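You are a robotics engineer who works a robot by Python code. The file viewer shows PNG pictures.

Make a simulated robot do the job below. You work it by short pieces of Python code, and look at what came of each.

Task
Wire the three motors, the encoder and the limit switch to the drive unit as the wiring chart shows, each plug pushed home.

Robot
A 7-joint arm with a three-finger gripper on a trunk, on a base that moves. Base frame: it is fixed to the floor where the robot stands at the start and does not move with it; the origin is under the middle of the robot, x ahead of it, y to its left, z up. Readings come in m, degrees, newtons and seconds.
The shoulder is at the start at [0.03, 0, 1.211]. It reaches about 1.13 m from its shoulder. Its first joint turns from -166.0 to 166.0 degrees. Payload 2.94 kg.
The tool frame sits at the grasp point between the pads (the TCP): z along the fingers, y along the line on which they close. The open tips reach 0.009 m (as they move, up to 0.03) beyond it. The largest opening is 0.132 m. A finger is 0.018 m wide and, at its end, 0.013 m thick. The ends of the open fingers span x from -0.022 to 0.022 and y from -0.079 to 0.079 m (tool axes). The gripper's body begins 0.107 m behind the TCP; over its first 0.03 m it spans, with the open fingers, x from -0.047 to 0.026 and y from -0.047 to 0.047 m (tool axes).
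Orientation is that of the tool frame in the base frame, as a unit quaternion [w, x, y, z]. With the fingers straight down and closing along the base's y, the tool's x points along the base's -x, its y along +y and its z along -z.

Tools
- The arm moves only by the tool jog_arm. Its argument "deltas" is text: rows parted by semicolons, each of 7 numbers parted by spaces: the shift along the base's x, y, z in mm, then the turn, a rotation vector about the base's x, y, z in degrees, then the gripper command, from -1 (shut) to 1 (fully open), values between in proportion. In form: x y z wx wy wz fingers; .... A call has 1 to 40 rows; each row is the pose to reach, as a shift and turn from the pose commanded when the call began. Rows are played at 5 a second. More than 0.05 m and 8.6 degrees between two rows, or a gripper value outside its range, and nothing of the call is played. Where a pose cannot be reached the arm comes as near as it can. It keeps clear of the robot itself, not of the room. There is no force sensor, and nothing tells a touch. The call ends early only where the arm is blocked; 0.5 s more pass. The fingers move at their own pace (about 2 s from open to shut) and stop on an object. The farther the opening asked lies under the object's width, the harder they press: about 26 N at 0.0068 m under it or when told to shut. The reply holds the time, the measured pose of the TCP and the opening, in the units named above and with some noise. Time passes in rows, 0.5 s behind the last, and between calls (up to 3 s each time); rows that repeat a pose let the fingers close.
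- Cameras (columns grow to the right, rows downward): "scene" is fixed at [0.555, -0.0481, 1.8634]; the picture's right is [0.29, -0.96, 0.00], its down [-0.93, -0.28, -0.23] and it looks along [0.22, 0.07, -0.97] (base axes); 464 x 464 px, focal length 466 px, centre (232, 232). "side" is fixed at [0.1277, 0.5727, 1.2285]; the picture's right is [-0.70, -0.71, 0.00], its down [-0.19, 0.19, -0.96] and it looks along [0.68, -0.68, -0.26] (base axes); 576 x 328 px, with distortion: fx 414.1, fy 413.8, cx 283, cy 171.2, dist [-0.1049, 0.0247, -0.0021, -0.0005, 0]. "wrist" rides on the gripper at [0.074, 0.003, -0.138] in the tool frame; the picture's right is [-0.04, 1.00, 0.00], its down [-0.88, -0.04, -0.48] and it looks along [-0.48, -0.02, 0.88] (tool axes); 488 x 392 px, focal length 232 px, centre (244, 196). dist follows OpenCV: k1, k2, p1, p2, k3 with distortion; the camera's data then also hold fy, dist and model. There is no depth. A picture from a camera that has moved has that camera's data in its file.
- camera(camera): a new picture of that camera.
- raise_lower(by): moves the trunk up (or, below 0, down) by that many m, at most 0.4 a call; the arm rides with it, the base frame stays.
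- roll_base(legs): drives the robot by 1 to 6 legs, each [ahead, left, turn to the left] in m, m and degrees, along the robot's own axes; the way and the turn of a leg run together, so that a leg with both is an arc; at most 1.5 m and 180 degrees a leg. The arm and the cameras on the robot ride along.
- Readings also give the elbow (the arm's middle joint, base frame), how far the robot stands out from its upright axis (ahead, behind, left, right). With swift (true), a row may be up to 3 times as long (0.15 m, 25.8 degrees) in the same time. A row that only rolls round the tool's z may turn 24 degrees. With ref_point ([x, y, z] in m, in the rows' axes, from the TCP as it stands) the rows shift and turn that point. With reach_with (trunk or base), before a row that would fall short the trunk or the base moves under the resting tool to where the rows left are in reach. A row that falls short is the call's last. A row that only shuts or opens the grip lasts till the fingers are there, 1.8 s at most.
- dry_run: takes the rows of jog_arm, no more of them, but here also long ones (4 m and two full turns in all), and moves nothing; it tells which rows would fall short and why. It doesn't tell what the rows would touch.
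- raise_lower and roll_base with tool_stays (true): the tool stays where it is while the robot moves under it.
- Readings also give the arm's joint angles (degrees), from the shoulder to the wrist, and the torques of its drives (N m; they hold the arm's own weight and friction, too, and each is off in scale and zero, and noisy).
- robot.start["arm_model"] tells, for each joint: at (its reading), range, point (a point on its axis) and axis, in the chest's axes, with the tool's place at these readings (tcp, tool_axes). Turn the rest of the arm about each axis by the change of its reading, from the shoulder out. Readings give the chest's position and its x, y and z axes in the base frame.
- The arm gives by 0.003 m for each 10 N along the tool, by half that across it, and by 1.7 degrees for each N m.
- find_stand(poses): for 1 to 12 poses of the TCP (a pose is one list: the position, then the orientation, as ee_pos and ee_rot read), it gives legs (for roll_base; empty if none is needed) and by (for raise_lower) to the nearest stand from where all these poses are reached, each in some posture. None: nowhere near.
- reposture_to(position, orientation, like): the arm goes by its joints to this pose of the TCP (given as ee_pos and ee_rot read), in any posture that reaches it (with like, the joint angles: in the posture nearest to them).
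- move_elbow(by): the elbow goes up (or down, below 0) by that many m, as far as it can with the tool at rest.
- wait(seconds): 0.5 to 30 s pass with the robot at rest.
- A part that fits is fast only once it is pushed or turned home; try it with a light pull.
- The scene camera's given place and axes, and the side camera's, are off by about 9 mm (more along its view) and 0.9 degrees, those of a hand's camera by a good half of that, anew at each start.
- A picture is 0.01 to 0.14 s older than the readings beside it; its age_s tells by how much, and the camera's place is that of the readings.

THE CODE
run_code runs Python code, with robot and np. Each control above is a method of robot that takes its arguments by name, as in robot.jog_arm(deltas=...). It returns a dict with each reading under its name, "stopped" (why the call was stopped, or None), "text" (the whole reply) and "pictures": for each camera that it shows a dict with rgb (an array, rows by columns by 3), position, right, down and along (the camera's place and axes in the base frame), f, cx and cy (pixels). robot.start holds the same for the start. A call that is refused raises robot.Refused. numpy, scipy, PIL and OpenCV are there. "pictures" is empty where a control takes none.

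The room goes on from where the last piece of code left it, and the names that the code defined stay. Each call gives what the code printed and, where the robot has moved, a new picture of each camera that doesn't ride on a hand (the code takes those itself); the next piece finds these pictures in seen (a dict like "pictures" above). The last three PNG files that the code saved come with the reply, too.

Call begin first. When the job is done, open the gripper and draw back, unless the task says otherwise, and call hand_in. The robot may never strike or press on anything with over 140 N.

Request:
begin()

```text
The code runs in /workdir/runs/start0.
time_s: 0.0
ee_pos: [0.4433, -0.2264, 1.1412]
ee_rot: [0.0, 0.0, 1.0, 0.0]
gripper_width: 0.1322
joint angles: [28.9, -1.0, 21.9, 106.5, 0.1, 52.5, -29.0]
joint torques: [0.13, -19.95, -18.82, -10.25, 0.08, -0.19, -0.26]
elbow: [0.1293, -0.0579, 1.6314]
trunk travel left (down, up): [-0.275, 0.265]
robot x, y, heading: [0.0005, -0.0036, 0.0]
stands out: [0.508, 0.27, 0.272, 0.315]
chest position: [0.0033, -0.0005, 1.2102]
chest axes: [[1.0, 0.0, -0.0031], [0.0, 1.0, 0.0005], [0.0031, -0.0005, 1.0]]
at 0 s; pictures: scene, side
```

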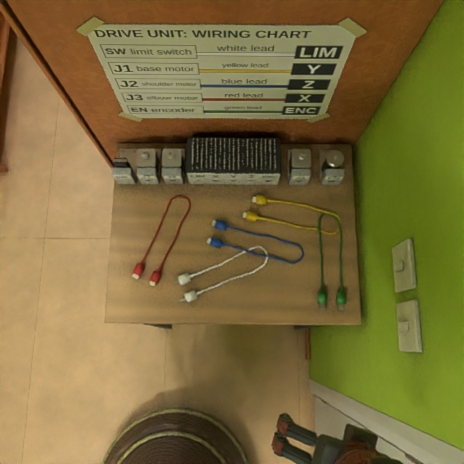

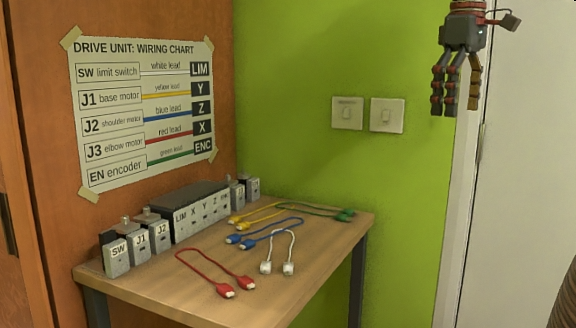

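```python
import numpy as np, cv2, json
from PIL import Image
s=robot.start
for k,v in s.items():
    if k not in('pictures',): print(k, v)
for n,p in s['pictures'].items():
    print(n,{k:v for k,v in p.items() if k!='rgb'})
def sv(img,name,scale=1,crop=None):
    if isinstance(img,dict): img=img['rgb']
    img=np.asarray(img)
    if crop is not None: img=img[crop[1]:crop[3],crop[0]:crop[2]]
    img=cv2.resize(img,None,fx=scale,fy=scale,interpolation=cv2.INTER_CUBIC)
    Image.fromarray(img).save(name)
sv(s['pictures']['scene'],'a.png',4,(80,110,380,340))
sv(s['pictures']['side'],'b.png',4,(60,150,390,328))
w=robot.camera(camera='wrist')
print({k:v for k,v in w['pictures']['wrist'].items() if k!='rgb'})
sv(w['pictures']['wrist'],'c.png',2)
```

```text
stopped None
text time_s: 0.0
ee_pos: [0.4433, -0.2264, 1.1412]
ee_rot: [0.0, 0.0, 1.0, 0.0]
gripper_width: 0.1322
joint angles: [28.9, -1.0, 21.9, 106.5, 0.1, 52.5, -29.0]
joint torques: [0.13, -19.95, -18.82, -10.25, 0.08, -0.19, -0.26]
elbow: [0.1293, -0.0579, 1.6314]
trunk travel left (down, up): [-0.275, 0.265]
robot x, y, heading: [0.0005, -0.0036, 0.0]
stands out: [0.508, 0.27, 0.272, 0.315]
chest position: [0.0033, -0.0005, 1.2102]
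chest axes: [[1.0, 0.0, -0.0031], [0.0, 1.0, 0.0005], [0.0031, -0.0005, 1.0]]
time_s 0.0
ee_pos [0.4433, -0.2264, 1.1412]
ee_rot [0.0, 0.0, 1.0, 0.0]
gripper_width 0.1322
joint angles [28.9, -1.0, 21.9, 106.5, 0.1, 52.5, -29.0]
joint torques [0.13, -19.95, -18.82, -10.25, 0.08, -0.19, -0.26]
elbow [0.1293, -0.0579, 1.6314]
trunk travel left (down, up) [-0.275, 0.265]
robot x, y, heading [0.0005, -0.0036, 0.0]
stands out [0.508, 0.27, 0.272, 0.315]
chest position [0.0033, -0.0005, 1.2102]
chest axes [[1.0, 0.0, -0.0031], [0.0, 1.0, 0.0005], [0.0031, -0.0005, 1.0]]
arm_model {'at': [28.92, -0.99, 21.86, 106.47, 0.07, 52.55, -28.96], 'range': [[-164.0, 164.0], [-84.0, 118.0], [-26.0, 95.0], [2.0, 147.0], [-164.0, 164.0], [-115.0, 115.0], [-172.0, 172.0]], 'point': [[0.0267, 0.0005, -0.1768], [0.0262, 0.0006, 0.0012], [0.0221, 0.0026, 0.2247], [0.1252, -0.0546, 0.4192], [0.2393, -0.1176, 0.3725], [0.4352, -0.2256, 0.2029], [0.4356, -0.2256, 0.1329]], 'axis': [[0.0031, -0.0005, -1.0], [0.4835, 0.8753, 0.0011], [0.4835, 0.8753, 0.0011], [0.4835, 0.8753, 0.0011], [0.6978, -0.3847, -0.6042], [0.4842, 0.875, 0.0021], [0.0054, -0.0006, -1.0]], 'slides': [False, False, False, False, False, False, False], 'tcp': [0.4367, -0.2258, -0.0651], 'tool_axes': [[-1.0, 0.0, -0.0054], [0.0, 1.0, -0.0006], [0.0054, -0.0006, -1.0]]}
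scene {'position': array([ 0.555 , -0.0481,  1.8634]), 'right': array([ 0.288 , -0.9576,  0.    ]), 'down': array([-0.9318, -0.2802, -0.2308]), 'along': array([ 0.221 ,  0.0665, -0.973 ]), 'f': 466.1, 'cx': 232.0, 'cy': 232.0, 'age_s': 0.087}
wrist {'position': array([ 0.37  , -0.2254,  1.2788]), 'right': array([4.240e-02, 9.991e-01, 2.000e-04]), 'down': array([ 0.879 , -0.0374,  0.4752]), 'along': array([ 0.4748, -0.02  , -0.8799]), 'f': 231.9, 'cx': 244.0, 'cy': 196.0, 'age_s': 0.04}
side {'position': array([0.1277, 0.5727, 1.2285]), 'right': array([-0.7047, -0.7095,  0.    ]), 'down': array([-0.1869,  0.1856, -0.9647]), 'along': array([ 0.6844, -0.6799, -0.2634]), 'f': 414.1, 'cx': 283.0, 'cy': 171.2, 'fy': 413.8, 'dist': array([-0.1049,  0.0247, -0.0021, -0.0005,  0.    ]), 'model': 'radial', 'age_s': 0.045}
{'position': array([ 0.37  , -0.2254,  1.2788]), 'right': array([4.240e-02, 9.991e-01, 2.000e-04]), 'down': array([ 0.879 , -0.0374,  0.4752]), 'along': array([ 0.4748, -0.02  , -0.8799]), 'f': 231.9, 'cx': 244.0, 'cy': 196.0, 'age_s': 0.04}
at 0 s; pictures: a.png, b.png, c.png
```

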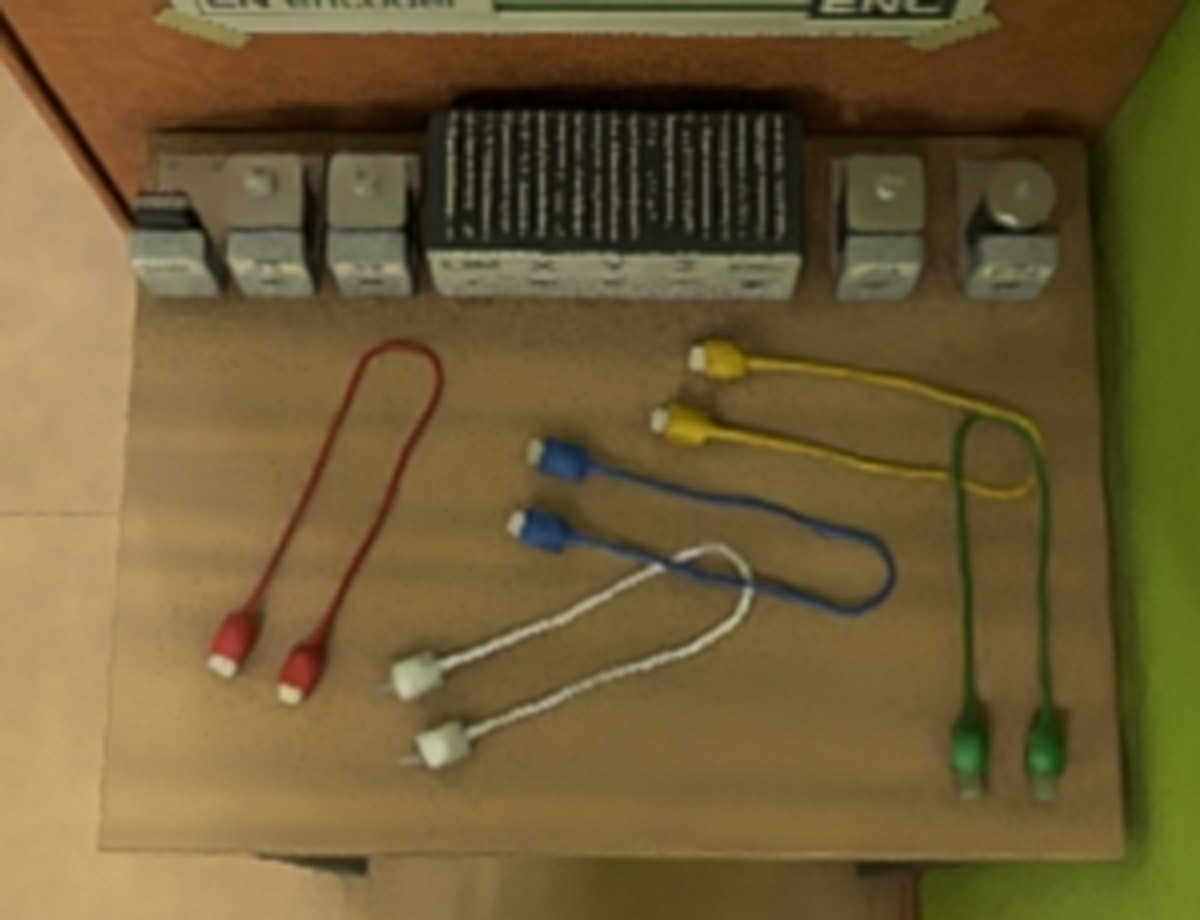

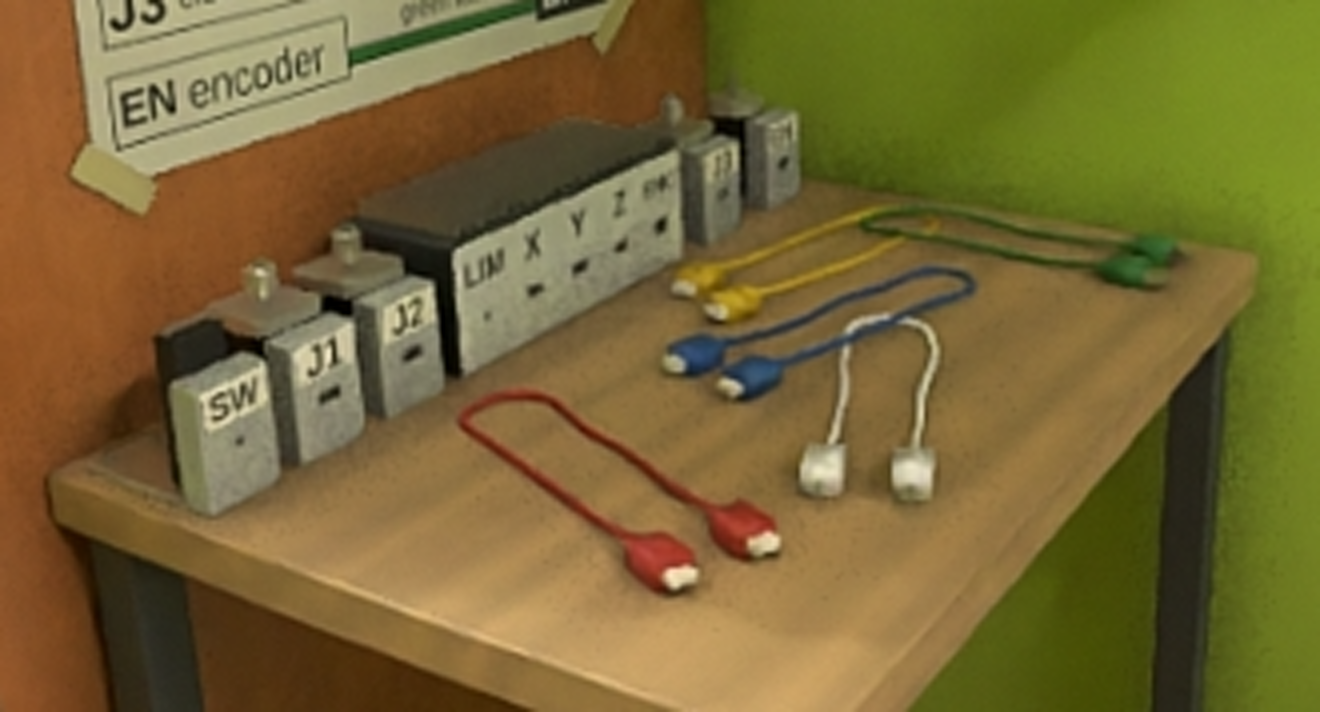

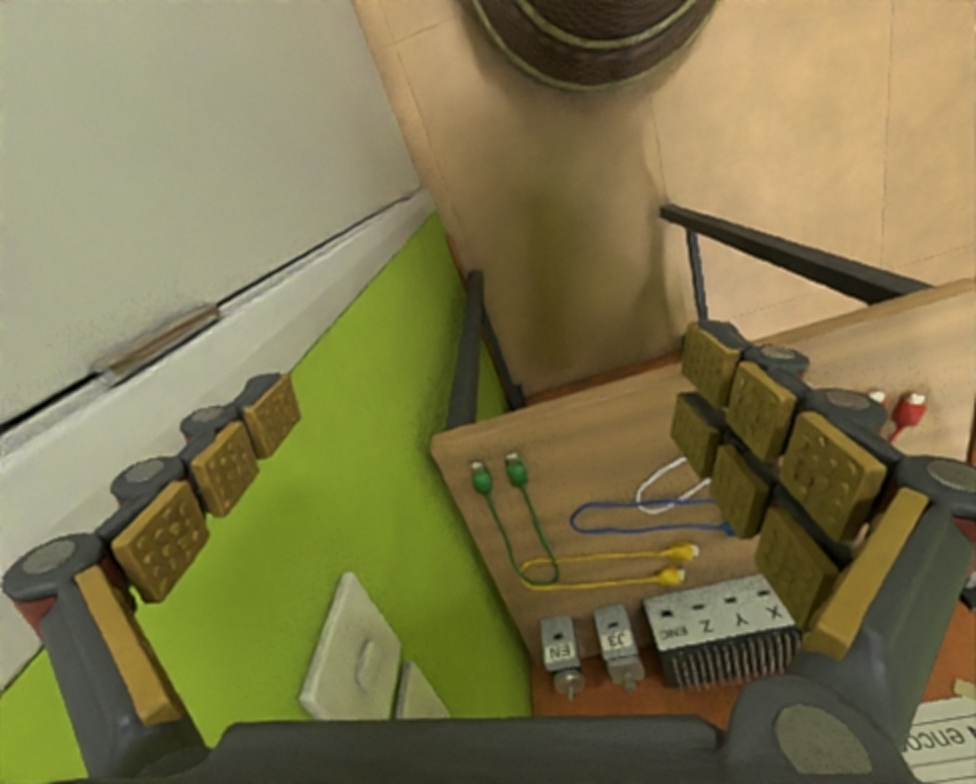

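```python
from scipy.spatial.transform import Rotation as Rot
np.set_printoptions(precision=4,suppress=True,linewidth=150)
def ray(p,u,v):
    fx=p['f']; fy=p.get('fy',fx)
    if 'dist' in p:
        K=np.array([[fx,0,p['cx']],[0,fy,p['cy']],[0,0,1.]])
        x,y=cv2.undistortPoints(np.array([[[u,v]]],float),K,np.array(p['dist'],float))[0,0]
    else: x=(u-p['cx'])/fx; y=(v-p['cy'])/fy
    d=p['along']+x*p['right']+y*p['down']
    return np.array(p['position'],float),d/np.linalg.norm(d)
def tri(obs):
    A=np.zeros((3,3));b=np.zeros(3);L=[]
    for p,u,v in obs:
        o,d=ray(p,u,v);M=np.eye(3)-np.outer(d,d);A+=M;b+=M@o;L.append((o,M))
    X=np.linalg.solve(A,b)
    return X,np.array([np.linalg.norm(M@(X-o)) for o,M in L])
def onz(p,u,v,z):
    o,d=ray(p,u,v);return o+d*(z-o[2])/d[2]
sc=s['pictures']['scene'];sd=s['pictures']['side'];w0=w['pictures']['wrist']
A=lambda x,y:(sc,80+x/4,110+y/4)
B=lambda x,y:(sd,60+x/4,150+y/4)
C=lambda x,y:(w0,x/2,y/2)
for n,o in dict(
 tFR=[A(1125,857),B(1257,257),C(432,437)],
 tBL=[A(150,133),B(50,478)],
 red1=[A(232,640),B(660,560),C(910,408)],
 gr1=[A(968,745),B(1125,268),C(516,472)],
 gr2=[A(1045,745),B(1152,247),C(482,480)],
 y1=[A(722,358),B(700,278),C(670,577)],
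 X=[A(543,282),B(535,290),C(765,592)],
 Y=[A(612,283),B(580,267),C(731,599)],
 ENC=[A(752,284),B(660,226),C(665,614)],
 EN=[A(1010,285),B(783,162),C(557,633)],
 J1=[A(272,281),B(329,394)],
 SW=[A(177,282),B(240,440)],
 ).items(): print(n,*tri(o))
sv(sc,'a.png',4,(70,10,380,130))
print(w.keys())
```

```text
tFR [ 0.6704 -0.3035  0.8358] [0.0023 0.0029 0.0048]
tBL [0.9265 0.3575 0.8255] [0.0093 0.0093]
red1 [0.6397 0.2028 0.8509] [0.0099 0.0039 0.009 ]
gr1 [ 0.7061 -0.2067  0.8493] [0.0016 0.0011 0.002 ]
gr2 [ 0.7168 -0.2469  0.8494] [0.0005 0.0012 0.0014]
y1 [ 0.8793 -0.0119  0.8529] [0.008  0.0056 0.0077]
X [0.8858 0.099  0.8749] [0.0109 0.0066 0.0088]
Y [0.8974 0.0604 0.8747] [0.0098 0.0064 0.008 ]
ENC [ 0.922  -0.0174  0.8741] [0.0089 0.0068 0.0081]
EN [ 0.9631 -0.157   0.8728] [0.0081 0.006  0.0049]
J1 [0.8472 0.2433 0.8636] [0.0072 0.0072]
SW [0.8319 0.2961 0.862 ] [0.008 0.008]
dict_keys(['stopped', 'text', 'taken', 'pictures'])
at 0 s; pictures: a.png
```

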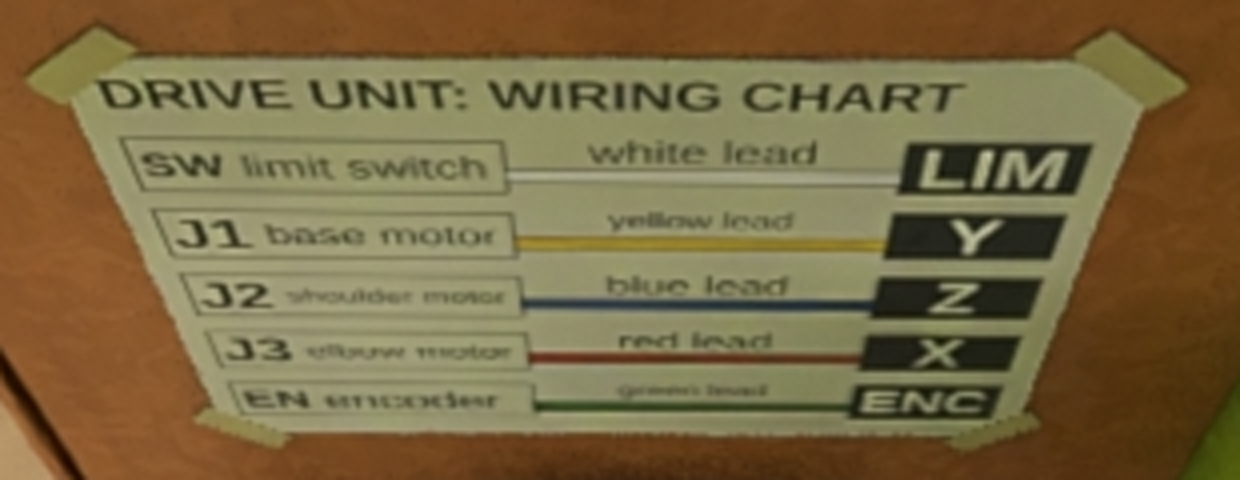

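```python
def q2R(q): return Rot.from_quat([q[1],q[2],q[3],q[0]]).as_matrix()
def R2q(R):
    x,y,z,w_=Rot.from_matrix(R).as_quat(); return [float(w_),float(x),float(y),float(z)]
class St: pass
S=St(); S.p=np.array(s['ee_pos']); S.R=q2R(s['ee_rot']); S.g=1.0; S.last=s
def rows_for(wps,step=0.03,astep=6.0):
    # wps: list of (p,R,g[,n]) absolute
    rows=[];p0,R0,g0=S.p,S.R,S.g
    for wp in wps:
        p,R,g=wp[:3]
        p=p0 if p is None else np.array(p,float); R=R0 if R is None else R; g=g0 if g is None else g
        rv=Rot.from_matrix(R@R0.T).as_rotvec()
        n=max(1,int(np.ceil(np.linalg.norm(p-p0)/step-1e-6)),int(np.ceil(np.degrees(np.linalg.norm(rv))/astep-1e-6)))
        if len(wp)>3: n=max(n,wp[3])
        for i in range(1,n+1):
            rows.append((p0+(p-p0)*i/n,Rot.from_rotvec(rv*i/n).as_matrix()@R0,g))
        p0,R0,g0=p,R,g
    return rows
def fmt(rows):
    return '; '.join(' '.join('%.3f'%x for x in list((p-S.p)*1000)+list(np.degrees(Rot.from_matrix(R@S.R.T).as_rotvec())))+' %.4f'%g for p,R,g in rows)
def path(wps,step=0.03,astep=6.0,verbose=False):
    rows=rows_for(wps,step,astep)
    while rows:
        k=min(40,len(rows))
        while k>1 and np.degrees(np.linalg.norm(Rot.from_matrix(rows[k-1][1]@S.R.T).as_rotvec()))>150: k-=1
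        ch,rows=rows[:k],rows[k:]
        r=robot.jog_arm(deltas=fmt(ch)); S.last=r
        S.p,S.R,S.g=ch[-1]
        if verbose: print(r['text'])
        if r['stopped']:
            print('STOPPED',r['text']); S.p=np.array(r['ee_pos']);S.R=q2R(r['ee_rot']); raise RuntimeError('stopped')
    return r
def go(p=None,R=None,g=None,**k): return path([(p,R,g)],**k)
def cam(n='wrist'):
    r=robot.camera(camera=n); return r['pictures'][n]
pics={}
for g in (0.3,-0.3,-0.65,-1):
    r=go(g=g); r=robot.wait(seconds=0.5)
    print(g,r['gripper_width'],r['ee_pos'])
    pics[g]=(cam('wrist'),cam('side'))
print(r['text'])
a=np.hstack([s['pictures']['side']['rgb'][0:150,410:530]]+[pics[g][1]['rgb'][0:150,410:530] for g in pics]); sv(a,'a.png',3)
L=[pics[g][0]['rgb'] for g in pics]
sv(np.vstack([np.hstack(L[:2]),np.hstack(L[2:])]),'b.png',1.5)
```

```text
0.3 0.0858 [0.443, -0.226, 1.1427]
-0.3 0.0455 [0.4425, -0.2258, 1.1419]
-0.65 0.0229 [0.4424, -0.2257, 1.1424]
-1 0.0 [0.4425, -0.2258, 1.1423]
time_s: 7.1
ee_pos: [0.4425, -0.2258, 1.1423]
ee_rot: [0.001, 0.0, 1.0, 0.004]
gripper_width: 0.0
joint angles: [29.1, -1.3, 21.8, 106.6, 0.5, 52.7, -29.4]
joint torques: [0.26, -20.09, -18.76, -10.14, -0.03, -0.23, -0.22]
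elbow: [0.1261, -0.0551, 1.6288]
trunk travel left (down, up): [-0.275, 0.265]
robot x, y, heading: [0.0005, -0.0036, 0.0]
stands out: [0.506, 0.27, 0.272, 0.289]
chest position: [0.0033, -0.0005, 1.2102]
chest axes: [[1.0, 0.0, -0.0031], [0.0, 1.0, 0.0005], [0.0031, -0.0005, 1.0]]
at 7 s; pictures: scene, side, a.png, b.png
```

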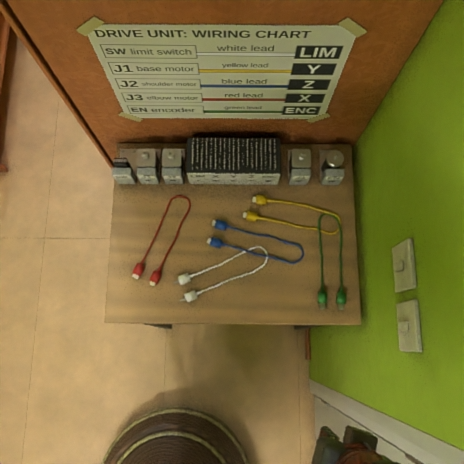

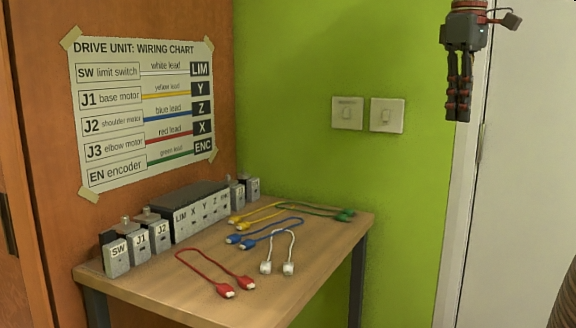

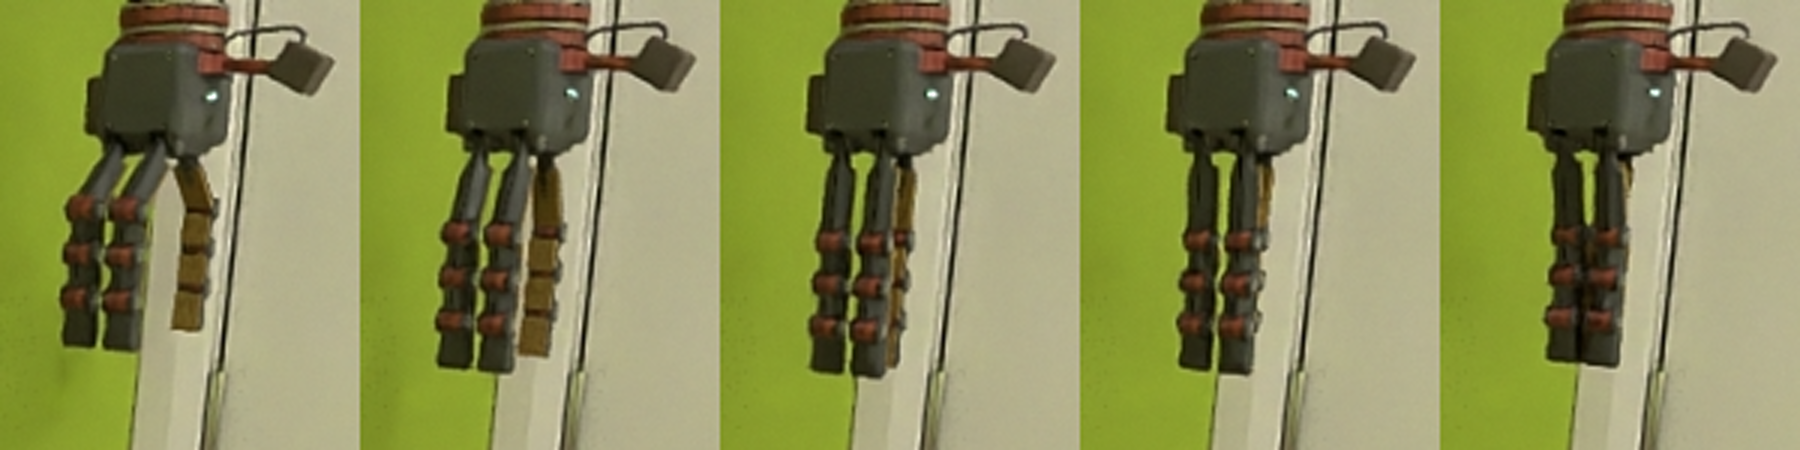

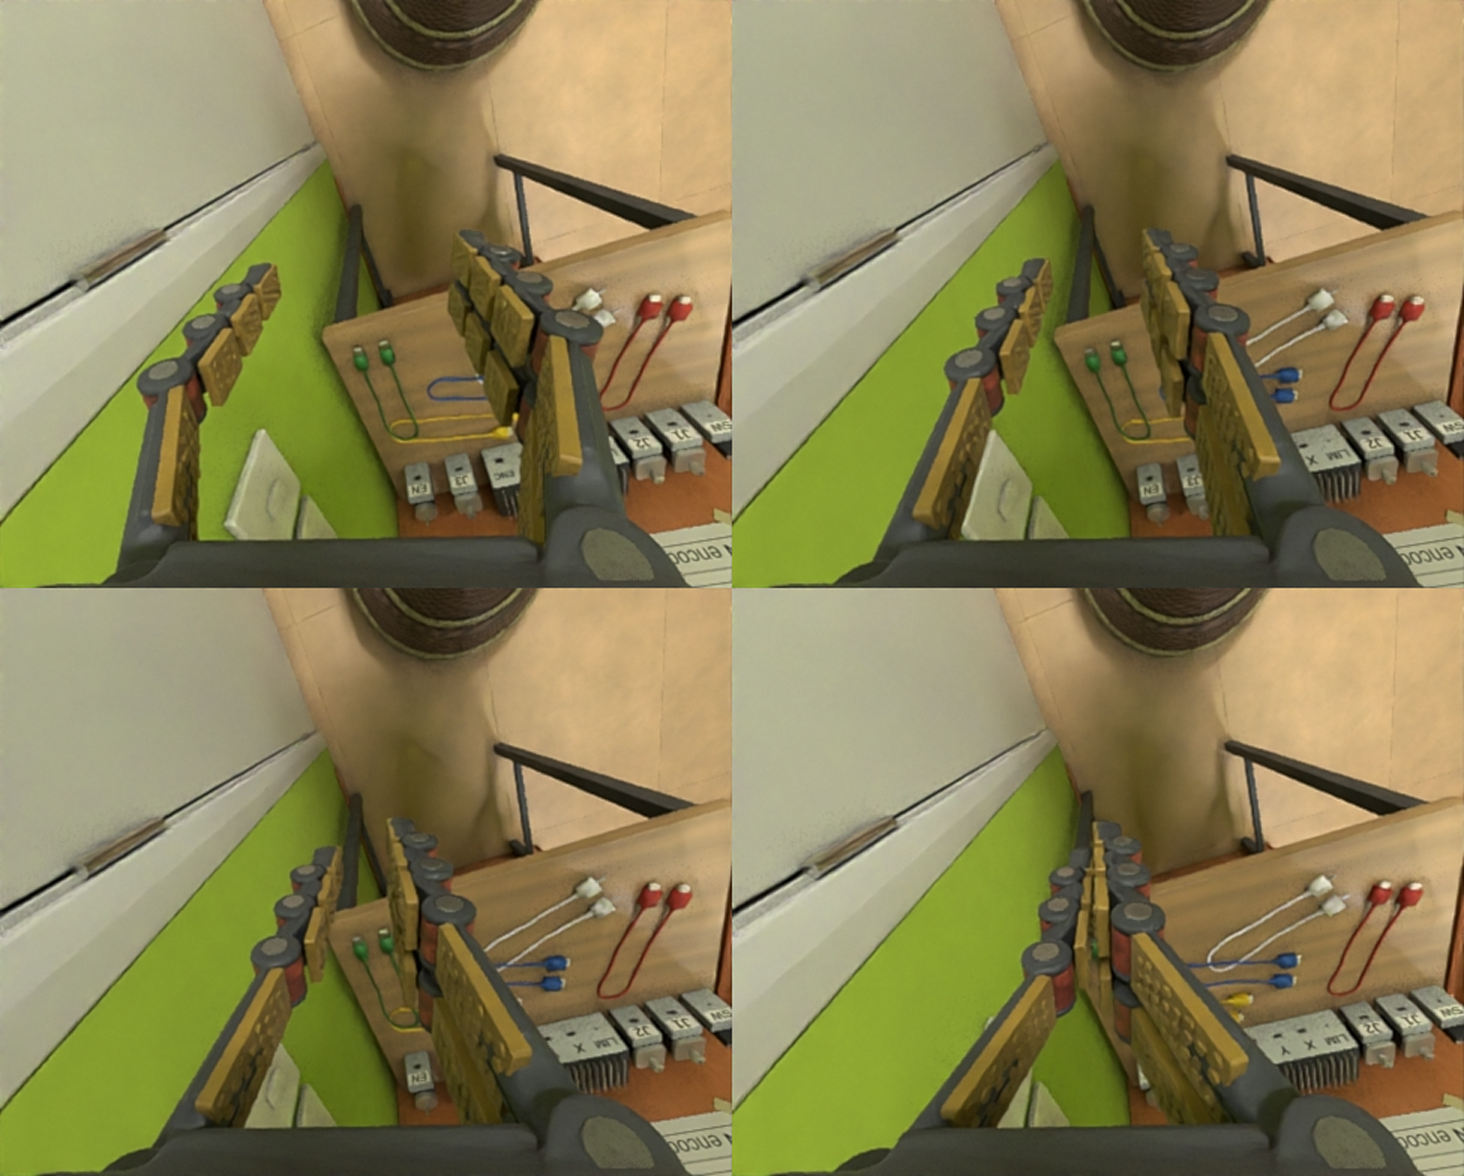

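```python
R0=q2R([0,0,1,0])
def Rz(a): return Rot.from_euler('z',a,degrees=True).as_matrix()
def Ry(a): return Rot.from_euler('y',a,degrees=True).as_matrix()
def Rx(a): return Rot.from_euler('x',a,degrees=True).as_matrix()
def ori(yaw,pitch=0,roll=0): # pitch>0: fingers lean forward (tips ahead)
    return Rz(yaw)@Ry(-pitch)@Rx(roll)@R0
r=go([0.45,0.0,1.14],ori(16.7),1.0)
print(r['text'])
r=robot.roll_base(legs=[[0.21,-0.04,0]]); print(r['text'])
r=robot.wait(seconds=1); print(r['text'])
S.p=np.array(r['ee_pos']);S.R=q2R(r['ee_rot'])
p=cam(); sv(p,'a.png',2)
```

```text
time_s: 9.9
ee_pos: [0.45, 0.0025, 1.1394]
ee_rot: [-0.001, -0.144, 0.99, -0.002]
gripper_width: 0.1317
joint angles: [-0.2, -7.6, 23.3, 113.4, -0.1, 50.9, -16.3]
joint torques: [0.42, -16.33, -17.53, -10.12, 0.18, -0.17, -0.24]
elbow: [0.1019, 0.0013, 1.6346]
joints allow a turn about the tool's z of: [180.0, -150.0]
trunk travel left (down, up): [-0.275, 0.265]
robot x, y, heading: [0.0005, -0.0036, 0.0]
stands out: [0.503, 0.27, 0.274, 0.27]
chest position: [0.0036, 0.0004, 1.2098]
chest axes: [[1.0, 0.0, -0.003], [0.0, 1.0, -0.0009], [0.003, 0.0009, 1.0]]
time_s: 12.2
ee_pos: [0.6608, -0.0398, 1.14]
ee_rot: [0.001, -0.144, 0.99, 0.0]
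gripper_width: 0.1317
joint angles: [-0.2, -7.9, 23.3, 113.5, -0.1, 50.9, -16.3]
joint torques: [0.09, -16.11, -17.33, -10.31, 0.01, -0.21, -0.24]
elbow: [0.3105, -0.0436, 1.6363]
trunk travel left (down, up): [-0.275, 0.265]
robot x, y, heading: [0.2098, -0.0425, -0.0]
stands out: [0.5, 0.291, 0.275, 0.27]
chest position: [0.2139, -0.0408, 1.2096]
chest axes: [[1.0, -0.0012, -0.0022], [0.0012, 1.0, -0.001], [0.0022, 0.001, 1.0]]
time_s: 13.2
ee_pos: [0.662, -0.0393, 1.1391]
ee_rot: [-0.001, -0.144, 0.99, -0.001]
gripper_width: 0.1317
joint angles: [-0.2, -7.6, 23.3, 113.4, -0.1, 50.9, -16.3]
joint torques: [0.14, -17.01, -17.83, -9.65, 0.07, -0.25, -0.26]
elbow: [0.3119, -0.0424, 1.6392]
trunk travel left (down, up): [-0.275, 0.265]
robot x, y, heading: [0.2094, -0.0425, -0.0]
stands out: [0.503, 0.291, 0.274, 0.27]
chest position: [0.2156, -0.0384, 1.2097]
chest axes: [[1.0, -0.0011, -0.0031], [0.0011, 1.0, -0.0009], [0.0031, 0.0009, 1.0]]
at 13 s; pictures: scene, side, a.png
```

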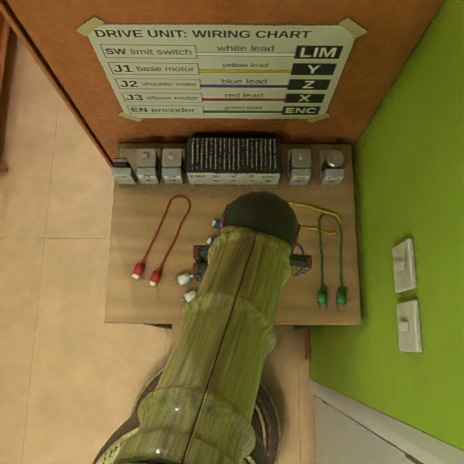

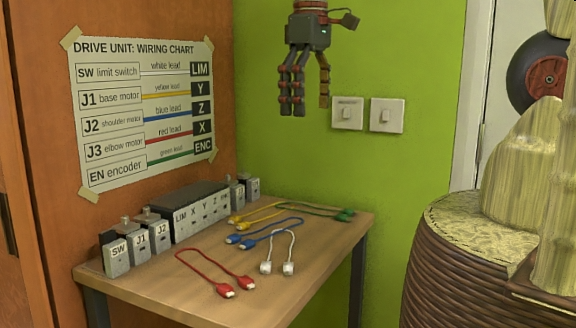

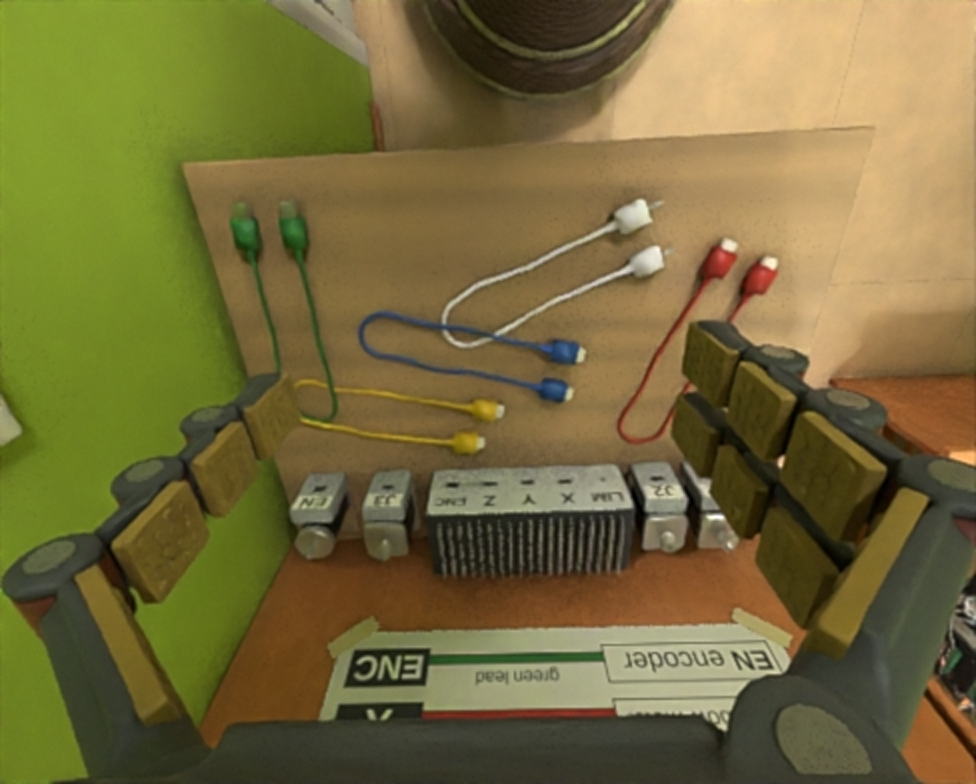

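```python
YAW=16.7
def T(u,v,z): return Rz(YAW)@np.array([u,v,z],float)
def toT(p): return Rz(-YAW)@np.array(p,float)
shots=[]
def shot(tag='',n=3):
    r=robot.wait(seconds=0.5); S.last=r
    ps=[cam() for i in range(n)]
    p=dict(ps[0]); p['rgb']=np.mean([q['rgb'].astype(np.float32) for q in ps],0).round().astype(np.uint8)
    p['all']=[(q['position'],q['right'],q['down'],q['along']) for q in ps]
    p['cmd']=(S.p.copy(),S.R.copy(),S.g); p['r']={k:v for k,v in r.items() if k not in('pictures','text')}; p['tag']=tag
    shots.append(p); return p
p=shot('high',4)
for a in p['all']: print(*a)
print(p['r']['ee_pos'],p['r']['ee_rot'])
# wall and switches
print('switch L',tri([(sc,392,247),(sd,332,96)]), 'R',tri([(sc,399,351),(sd,404,99)]))
for u,v,z in [(0.78,-0.2,0.97),(0.78,-0.02,0.97),(0.78,-0.36,0.97)]:
    go(T(u,v,z),ori(YAW,15)); p=shot('s'); print(len(shots)-1,toT(p['r']['ee_pos']))
for n,p in zip('abc',shots[-3:]): sv(p,n+'.png',2.5)
```

```text
[ 0.5902 -0.0585  1.2768] [-0.2414  0.9704 -0.0021] [0.8544 0.2135 0.4736] [ 0.4602  0.1125 -0.8807]
[ 0.5902 -0.0585  1.2768] [-0.2414  0.9704 -0.0021] [0.8544 0.2135 0.4736] [ 0.4602  0.1125 -0.8807]
[ 0.5902 -0.0585  1.2768] [-0.2414  0.9704 -0.0021] [0.8544 0.2135 0.4736] [ 0.4602  0.1125 -0.8807]
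[ 0.5902 -0.0585  1.2768] [-0.2414  0.9704 -0.0021] [0.8544 0.2135 0.4736] [ 0.4602  0.1125 -0.8807]
[0.6618, -0.0393, 1.1392] [0.0, -0.144, 0.99, -0.001]
switch L (array([ 0.7729, -0.2458,  1.1389]), array([0.0046, 0.0046])) R (array([ 0.6115, -0.2945,  1.1401]), array([0.0046, 0.0046]))
1 [ 0.7781 -0.2004  0.9683]
2 [ 0.7794 -0.0174  0.9699]
3 [ 0.7805 -0.3596  0.9714]
at 23 s; pictures: scene, side, a.png, b.png, c.png
```

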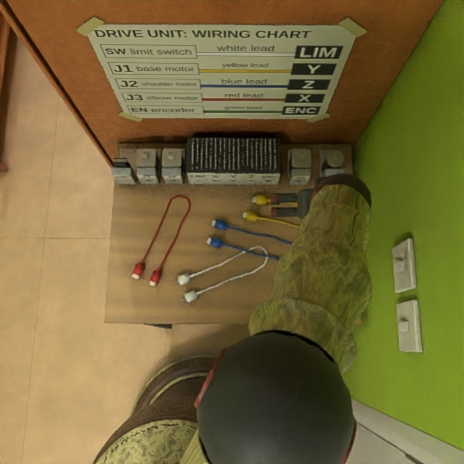

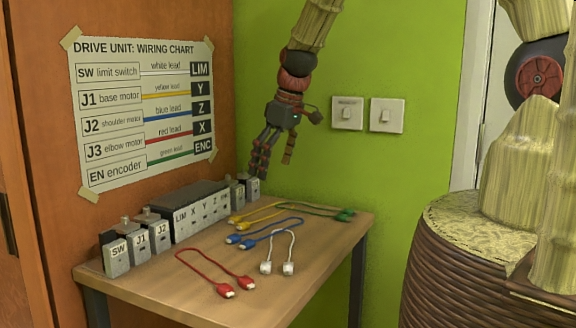

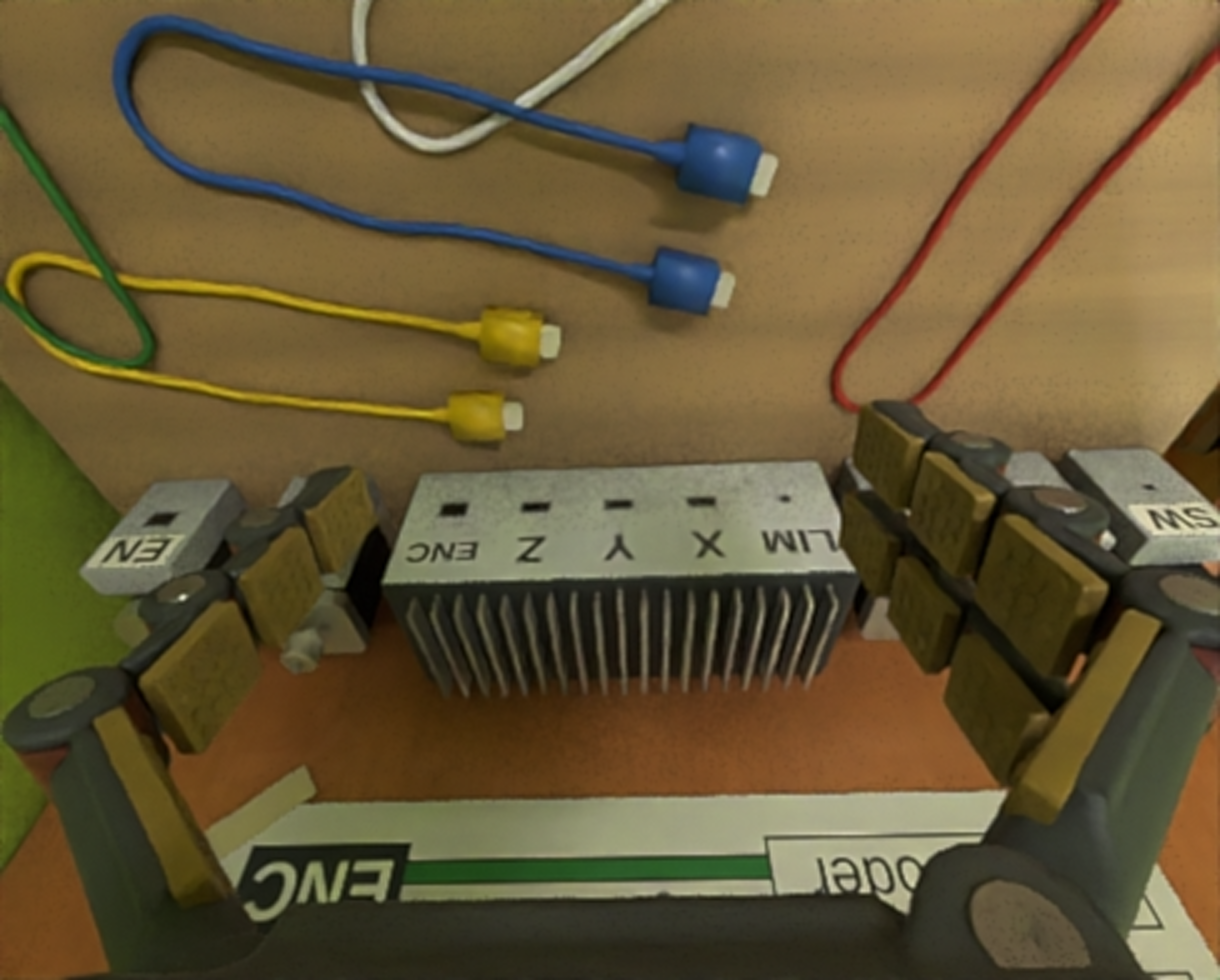

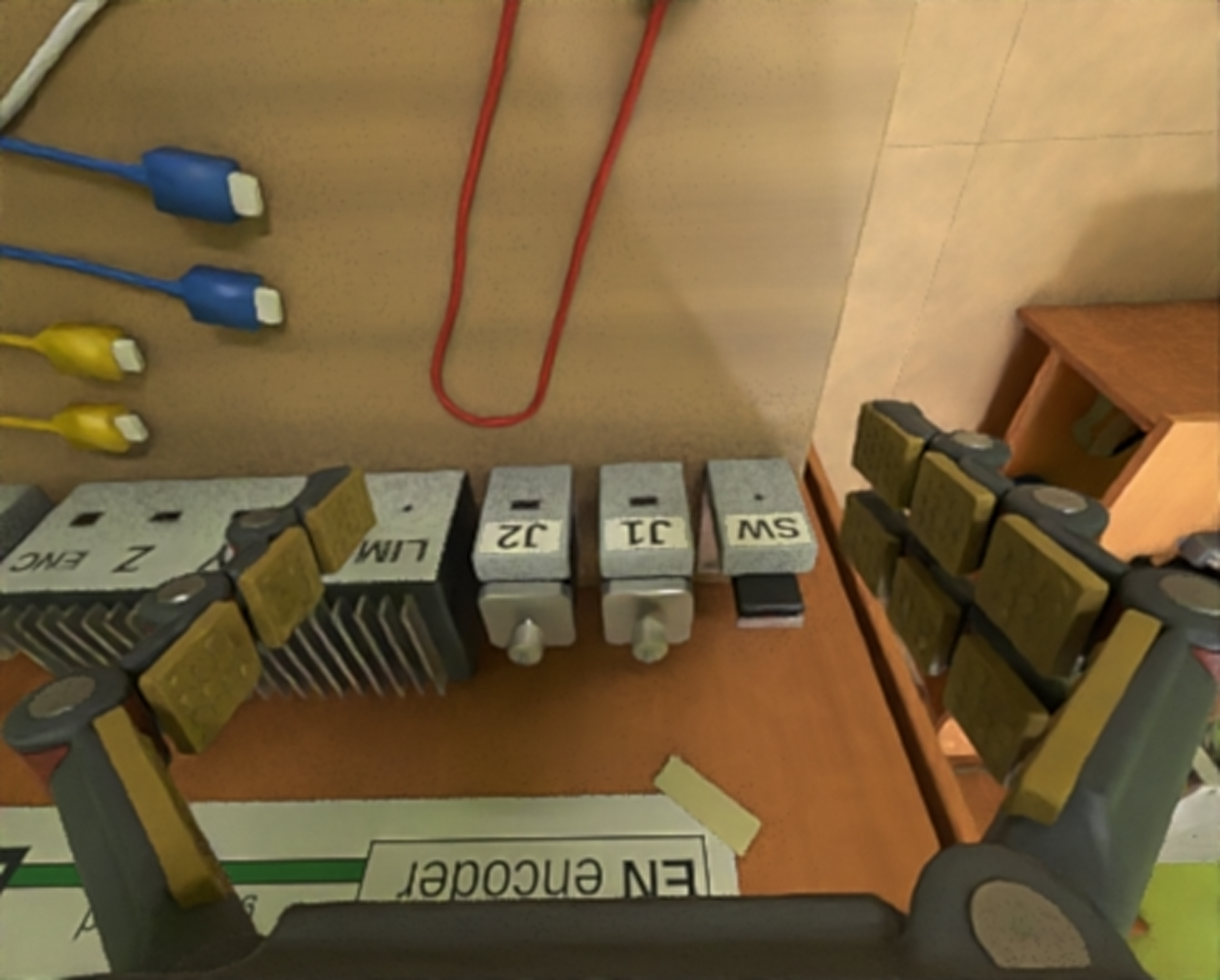

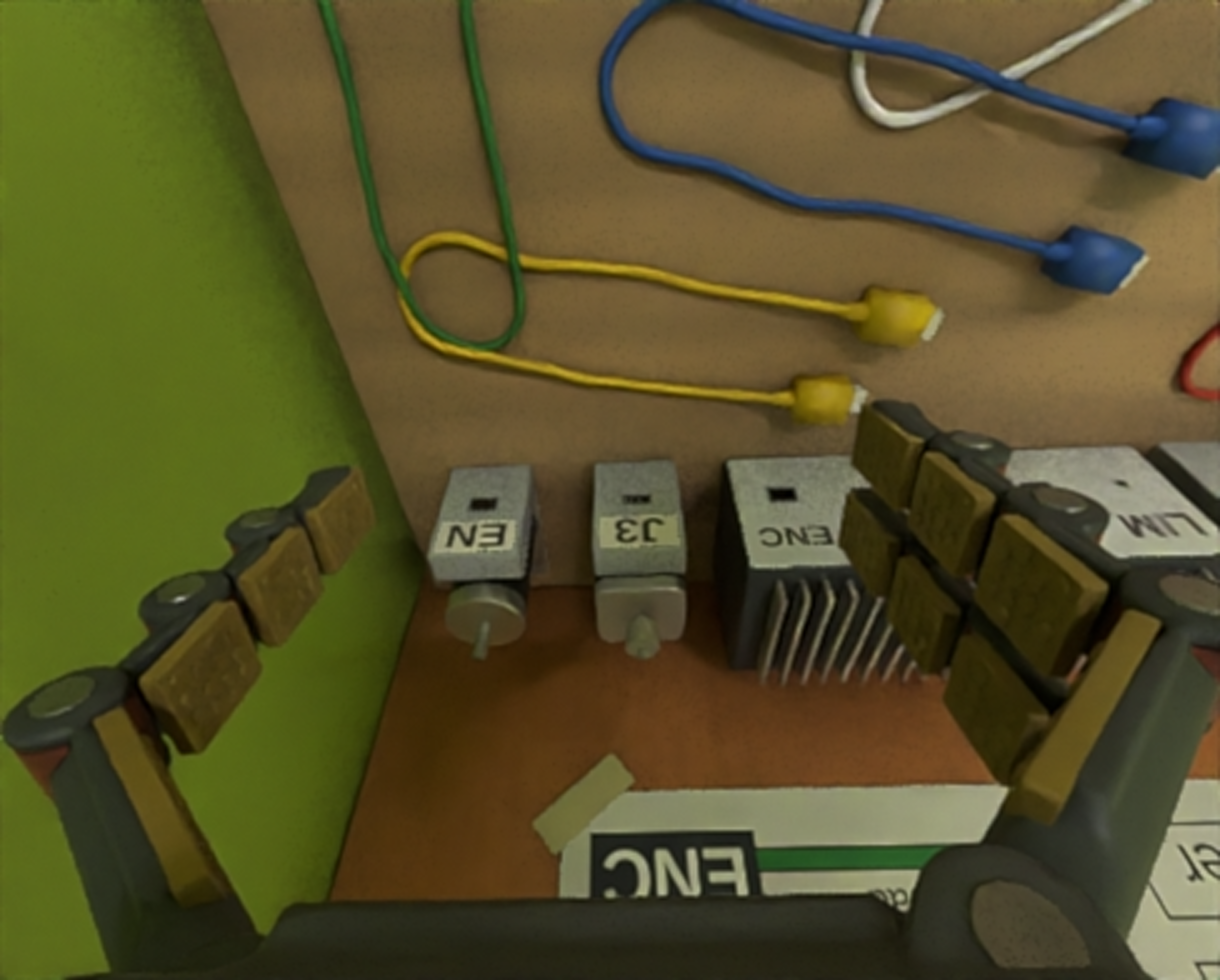

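```python
def shot(tag='',n=2):
    ps=[];rs=[]
    for i in range(n):
        r=robot.wait(seconds=0.5); S.last=r; ps.append(cam()); rs.append(r)
    p=dict(ps[-1]); p['rgb']=np.mean([q['rgb'].astype(np.float32) for q in ps],0).round().astype(np.uint8)
    p['frames']=[q['rgb'] for q in ps]
    p['all']=[(q['position'],q['right'],q['down'],q['along']) for q in ps]
    for i,k in enumerate(('position','right','down','along')): p[k]=np.mean([a[i] for a in p['all']],0)
    p['cmd']=(S.p.copy(),S.R.copy(),S.g); p['r']={k:v for k,v in r.items() if k not in('pictures','text')}; p['tag']=tag
    p['rs']=[{k:v for k,v in r.items() if k not in('pictures','text')} for r in rs]
    shots.append(p); return p
def D(x,y,k=2.5,i=1): return (shots[i],(x+.5)/k-.5,(y+.5)/k-.5)
for n,o in dict(ENC=[D(453,509),D(87,519,i=2),D(781,494,i=3)],LIM=[D(784,498),D(407,508,i=2),D(1122,483,i=3)],
  EN=[D(160,519),D(483,504,i=3)],SW=[D(1150,487),D(759,497,i=2)],
  topL=[D(855,570),D(437,580,i=2)],botL=[D(816,462),D(463,472,i=2),D(1131,448,i=3)],
  finL=[D(836,588),D(405,598,i=2)], shaft=[D(297,658),D(642,645,i=3)],
  wallc=[D(421,585,i=3),D(293,545,2,0)]).items():
    X,e=tri(o); print(n,toT(X),e)
for u,v,z in [(0.85,-0.36,0.98),(0.85,-0.2,0.98),(0.85,-0.02,0.98)]:
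    go(T(u,v,z),ori(YAW,45)); p=shot('s',3); print(len(shots)-1,toT(p['r']['ee_pos']),p['r']['joint angles'])
    for a in p['all']: print(*a)
for n,p in zip('abc',shots[-3:]): sv(p,n+'.png',2.5)
```

```text
ENC [ 0.8683 -0.2802  0.8833] [0.0004 0.0008 0.0004]
LIM [ 0.8664 -0.1206  0.8855] [0.0007 0.0006 0.0004]
EN [ 0.8692 -0.4256  0.8817] [0.0001 0.0001]
SW [0.8657 0.0483 0.8872] [0.0004 0.0004]
topL [ 0.8722 -0.0988  0.9255] [0.0006 0.0006]
botL [ 0.8676 -0.0983  0.859 ] [0.0006 0.0007 0.0003]
finL [ 0.871  -0.1101  0.9355] [0.0006 0.0006]
shaft [ 0.9062 -0.3504  0.9395] [0.0006 0.0006]
wallc [ 1.0153 -0.5123  0.8186] [0.0034 0.0034]
4 [ 0.8491 -0.3595  0.9813] [13.2, -8.4, 83.6, 62.1, 85.6, 20.9, -107.3]
[ 0.7722 -0.1431  1.0256] [-0.2554  0.9661  0.0374] [0.2877 0.0389 0.9569] [ 0.923   0.2551 -0.288 ]
[ 0.7723 -0.1431  1.0255] [-0.2556  0.9661  0.0373] [0.2876 0.0391 0.9569] [ 0.923   0.2553 -0.2879]
[ 0.7723 -0.1431  1.0255] [-0.2557  0.9661  0.0373] [0.2877 0.0391 0.9569] [ 0.923   0.2554 -0.288 ]
5 [ 0.8486 -0.2002  0.9792] [-4.7, -19.3, 91.5, 68.2, 119.2, 9.9, -128.0]
[0.7268 0.0116 1.0254] [-0.2574  0.9657  0.0337] [0.2866 0.043  0.9571] [ 0.9228  0.256  -0.2878]
[0.7268 0.0115 1.0253] [-0.2573  0.9658  0.0338] [0.2866 0.0428 0.957 ] [ 0.9228  0.2559 -0.2878]
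[0.7269 0.0115 1.0253] [-0.2573  0.9658  0.0338] [0.2866 0.0429 0.957 ] [ 0.9228  0.2559 -0.2878]
6 [ 0.8475 -0.1027  0.9829] [-16.8, -24.2, 95.4, 67.5, 164.7, 3.8, -164.7]
[0.6983 0.1027 1.0278] [-0.2695  0.962   0.0428] [0.2898 0.0388 0.9563] [ 0.9183  0.2701 -0.2893]
[0.6985 0.1027 1.0278] [-0.2694  0.962   0.0428] [0.2899 0.0387 0.9563] [ 0.9183  0.2701 -0.2894]
[0.6985 0.1027 1.0278] [-0.2693  0.9621  0.0428] [0.2898 0.0386 0.9563] [ 0.9184  0.27   -0.2893]
at 32 s; pictures: scene, side, a.png, b.png, c.png
```

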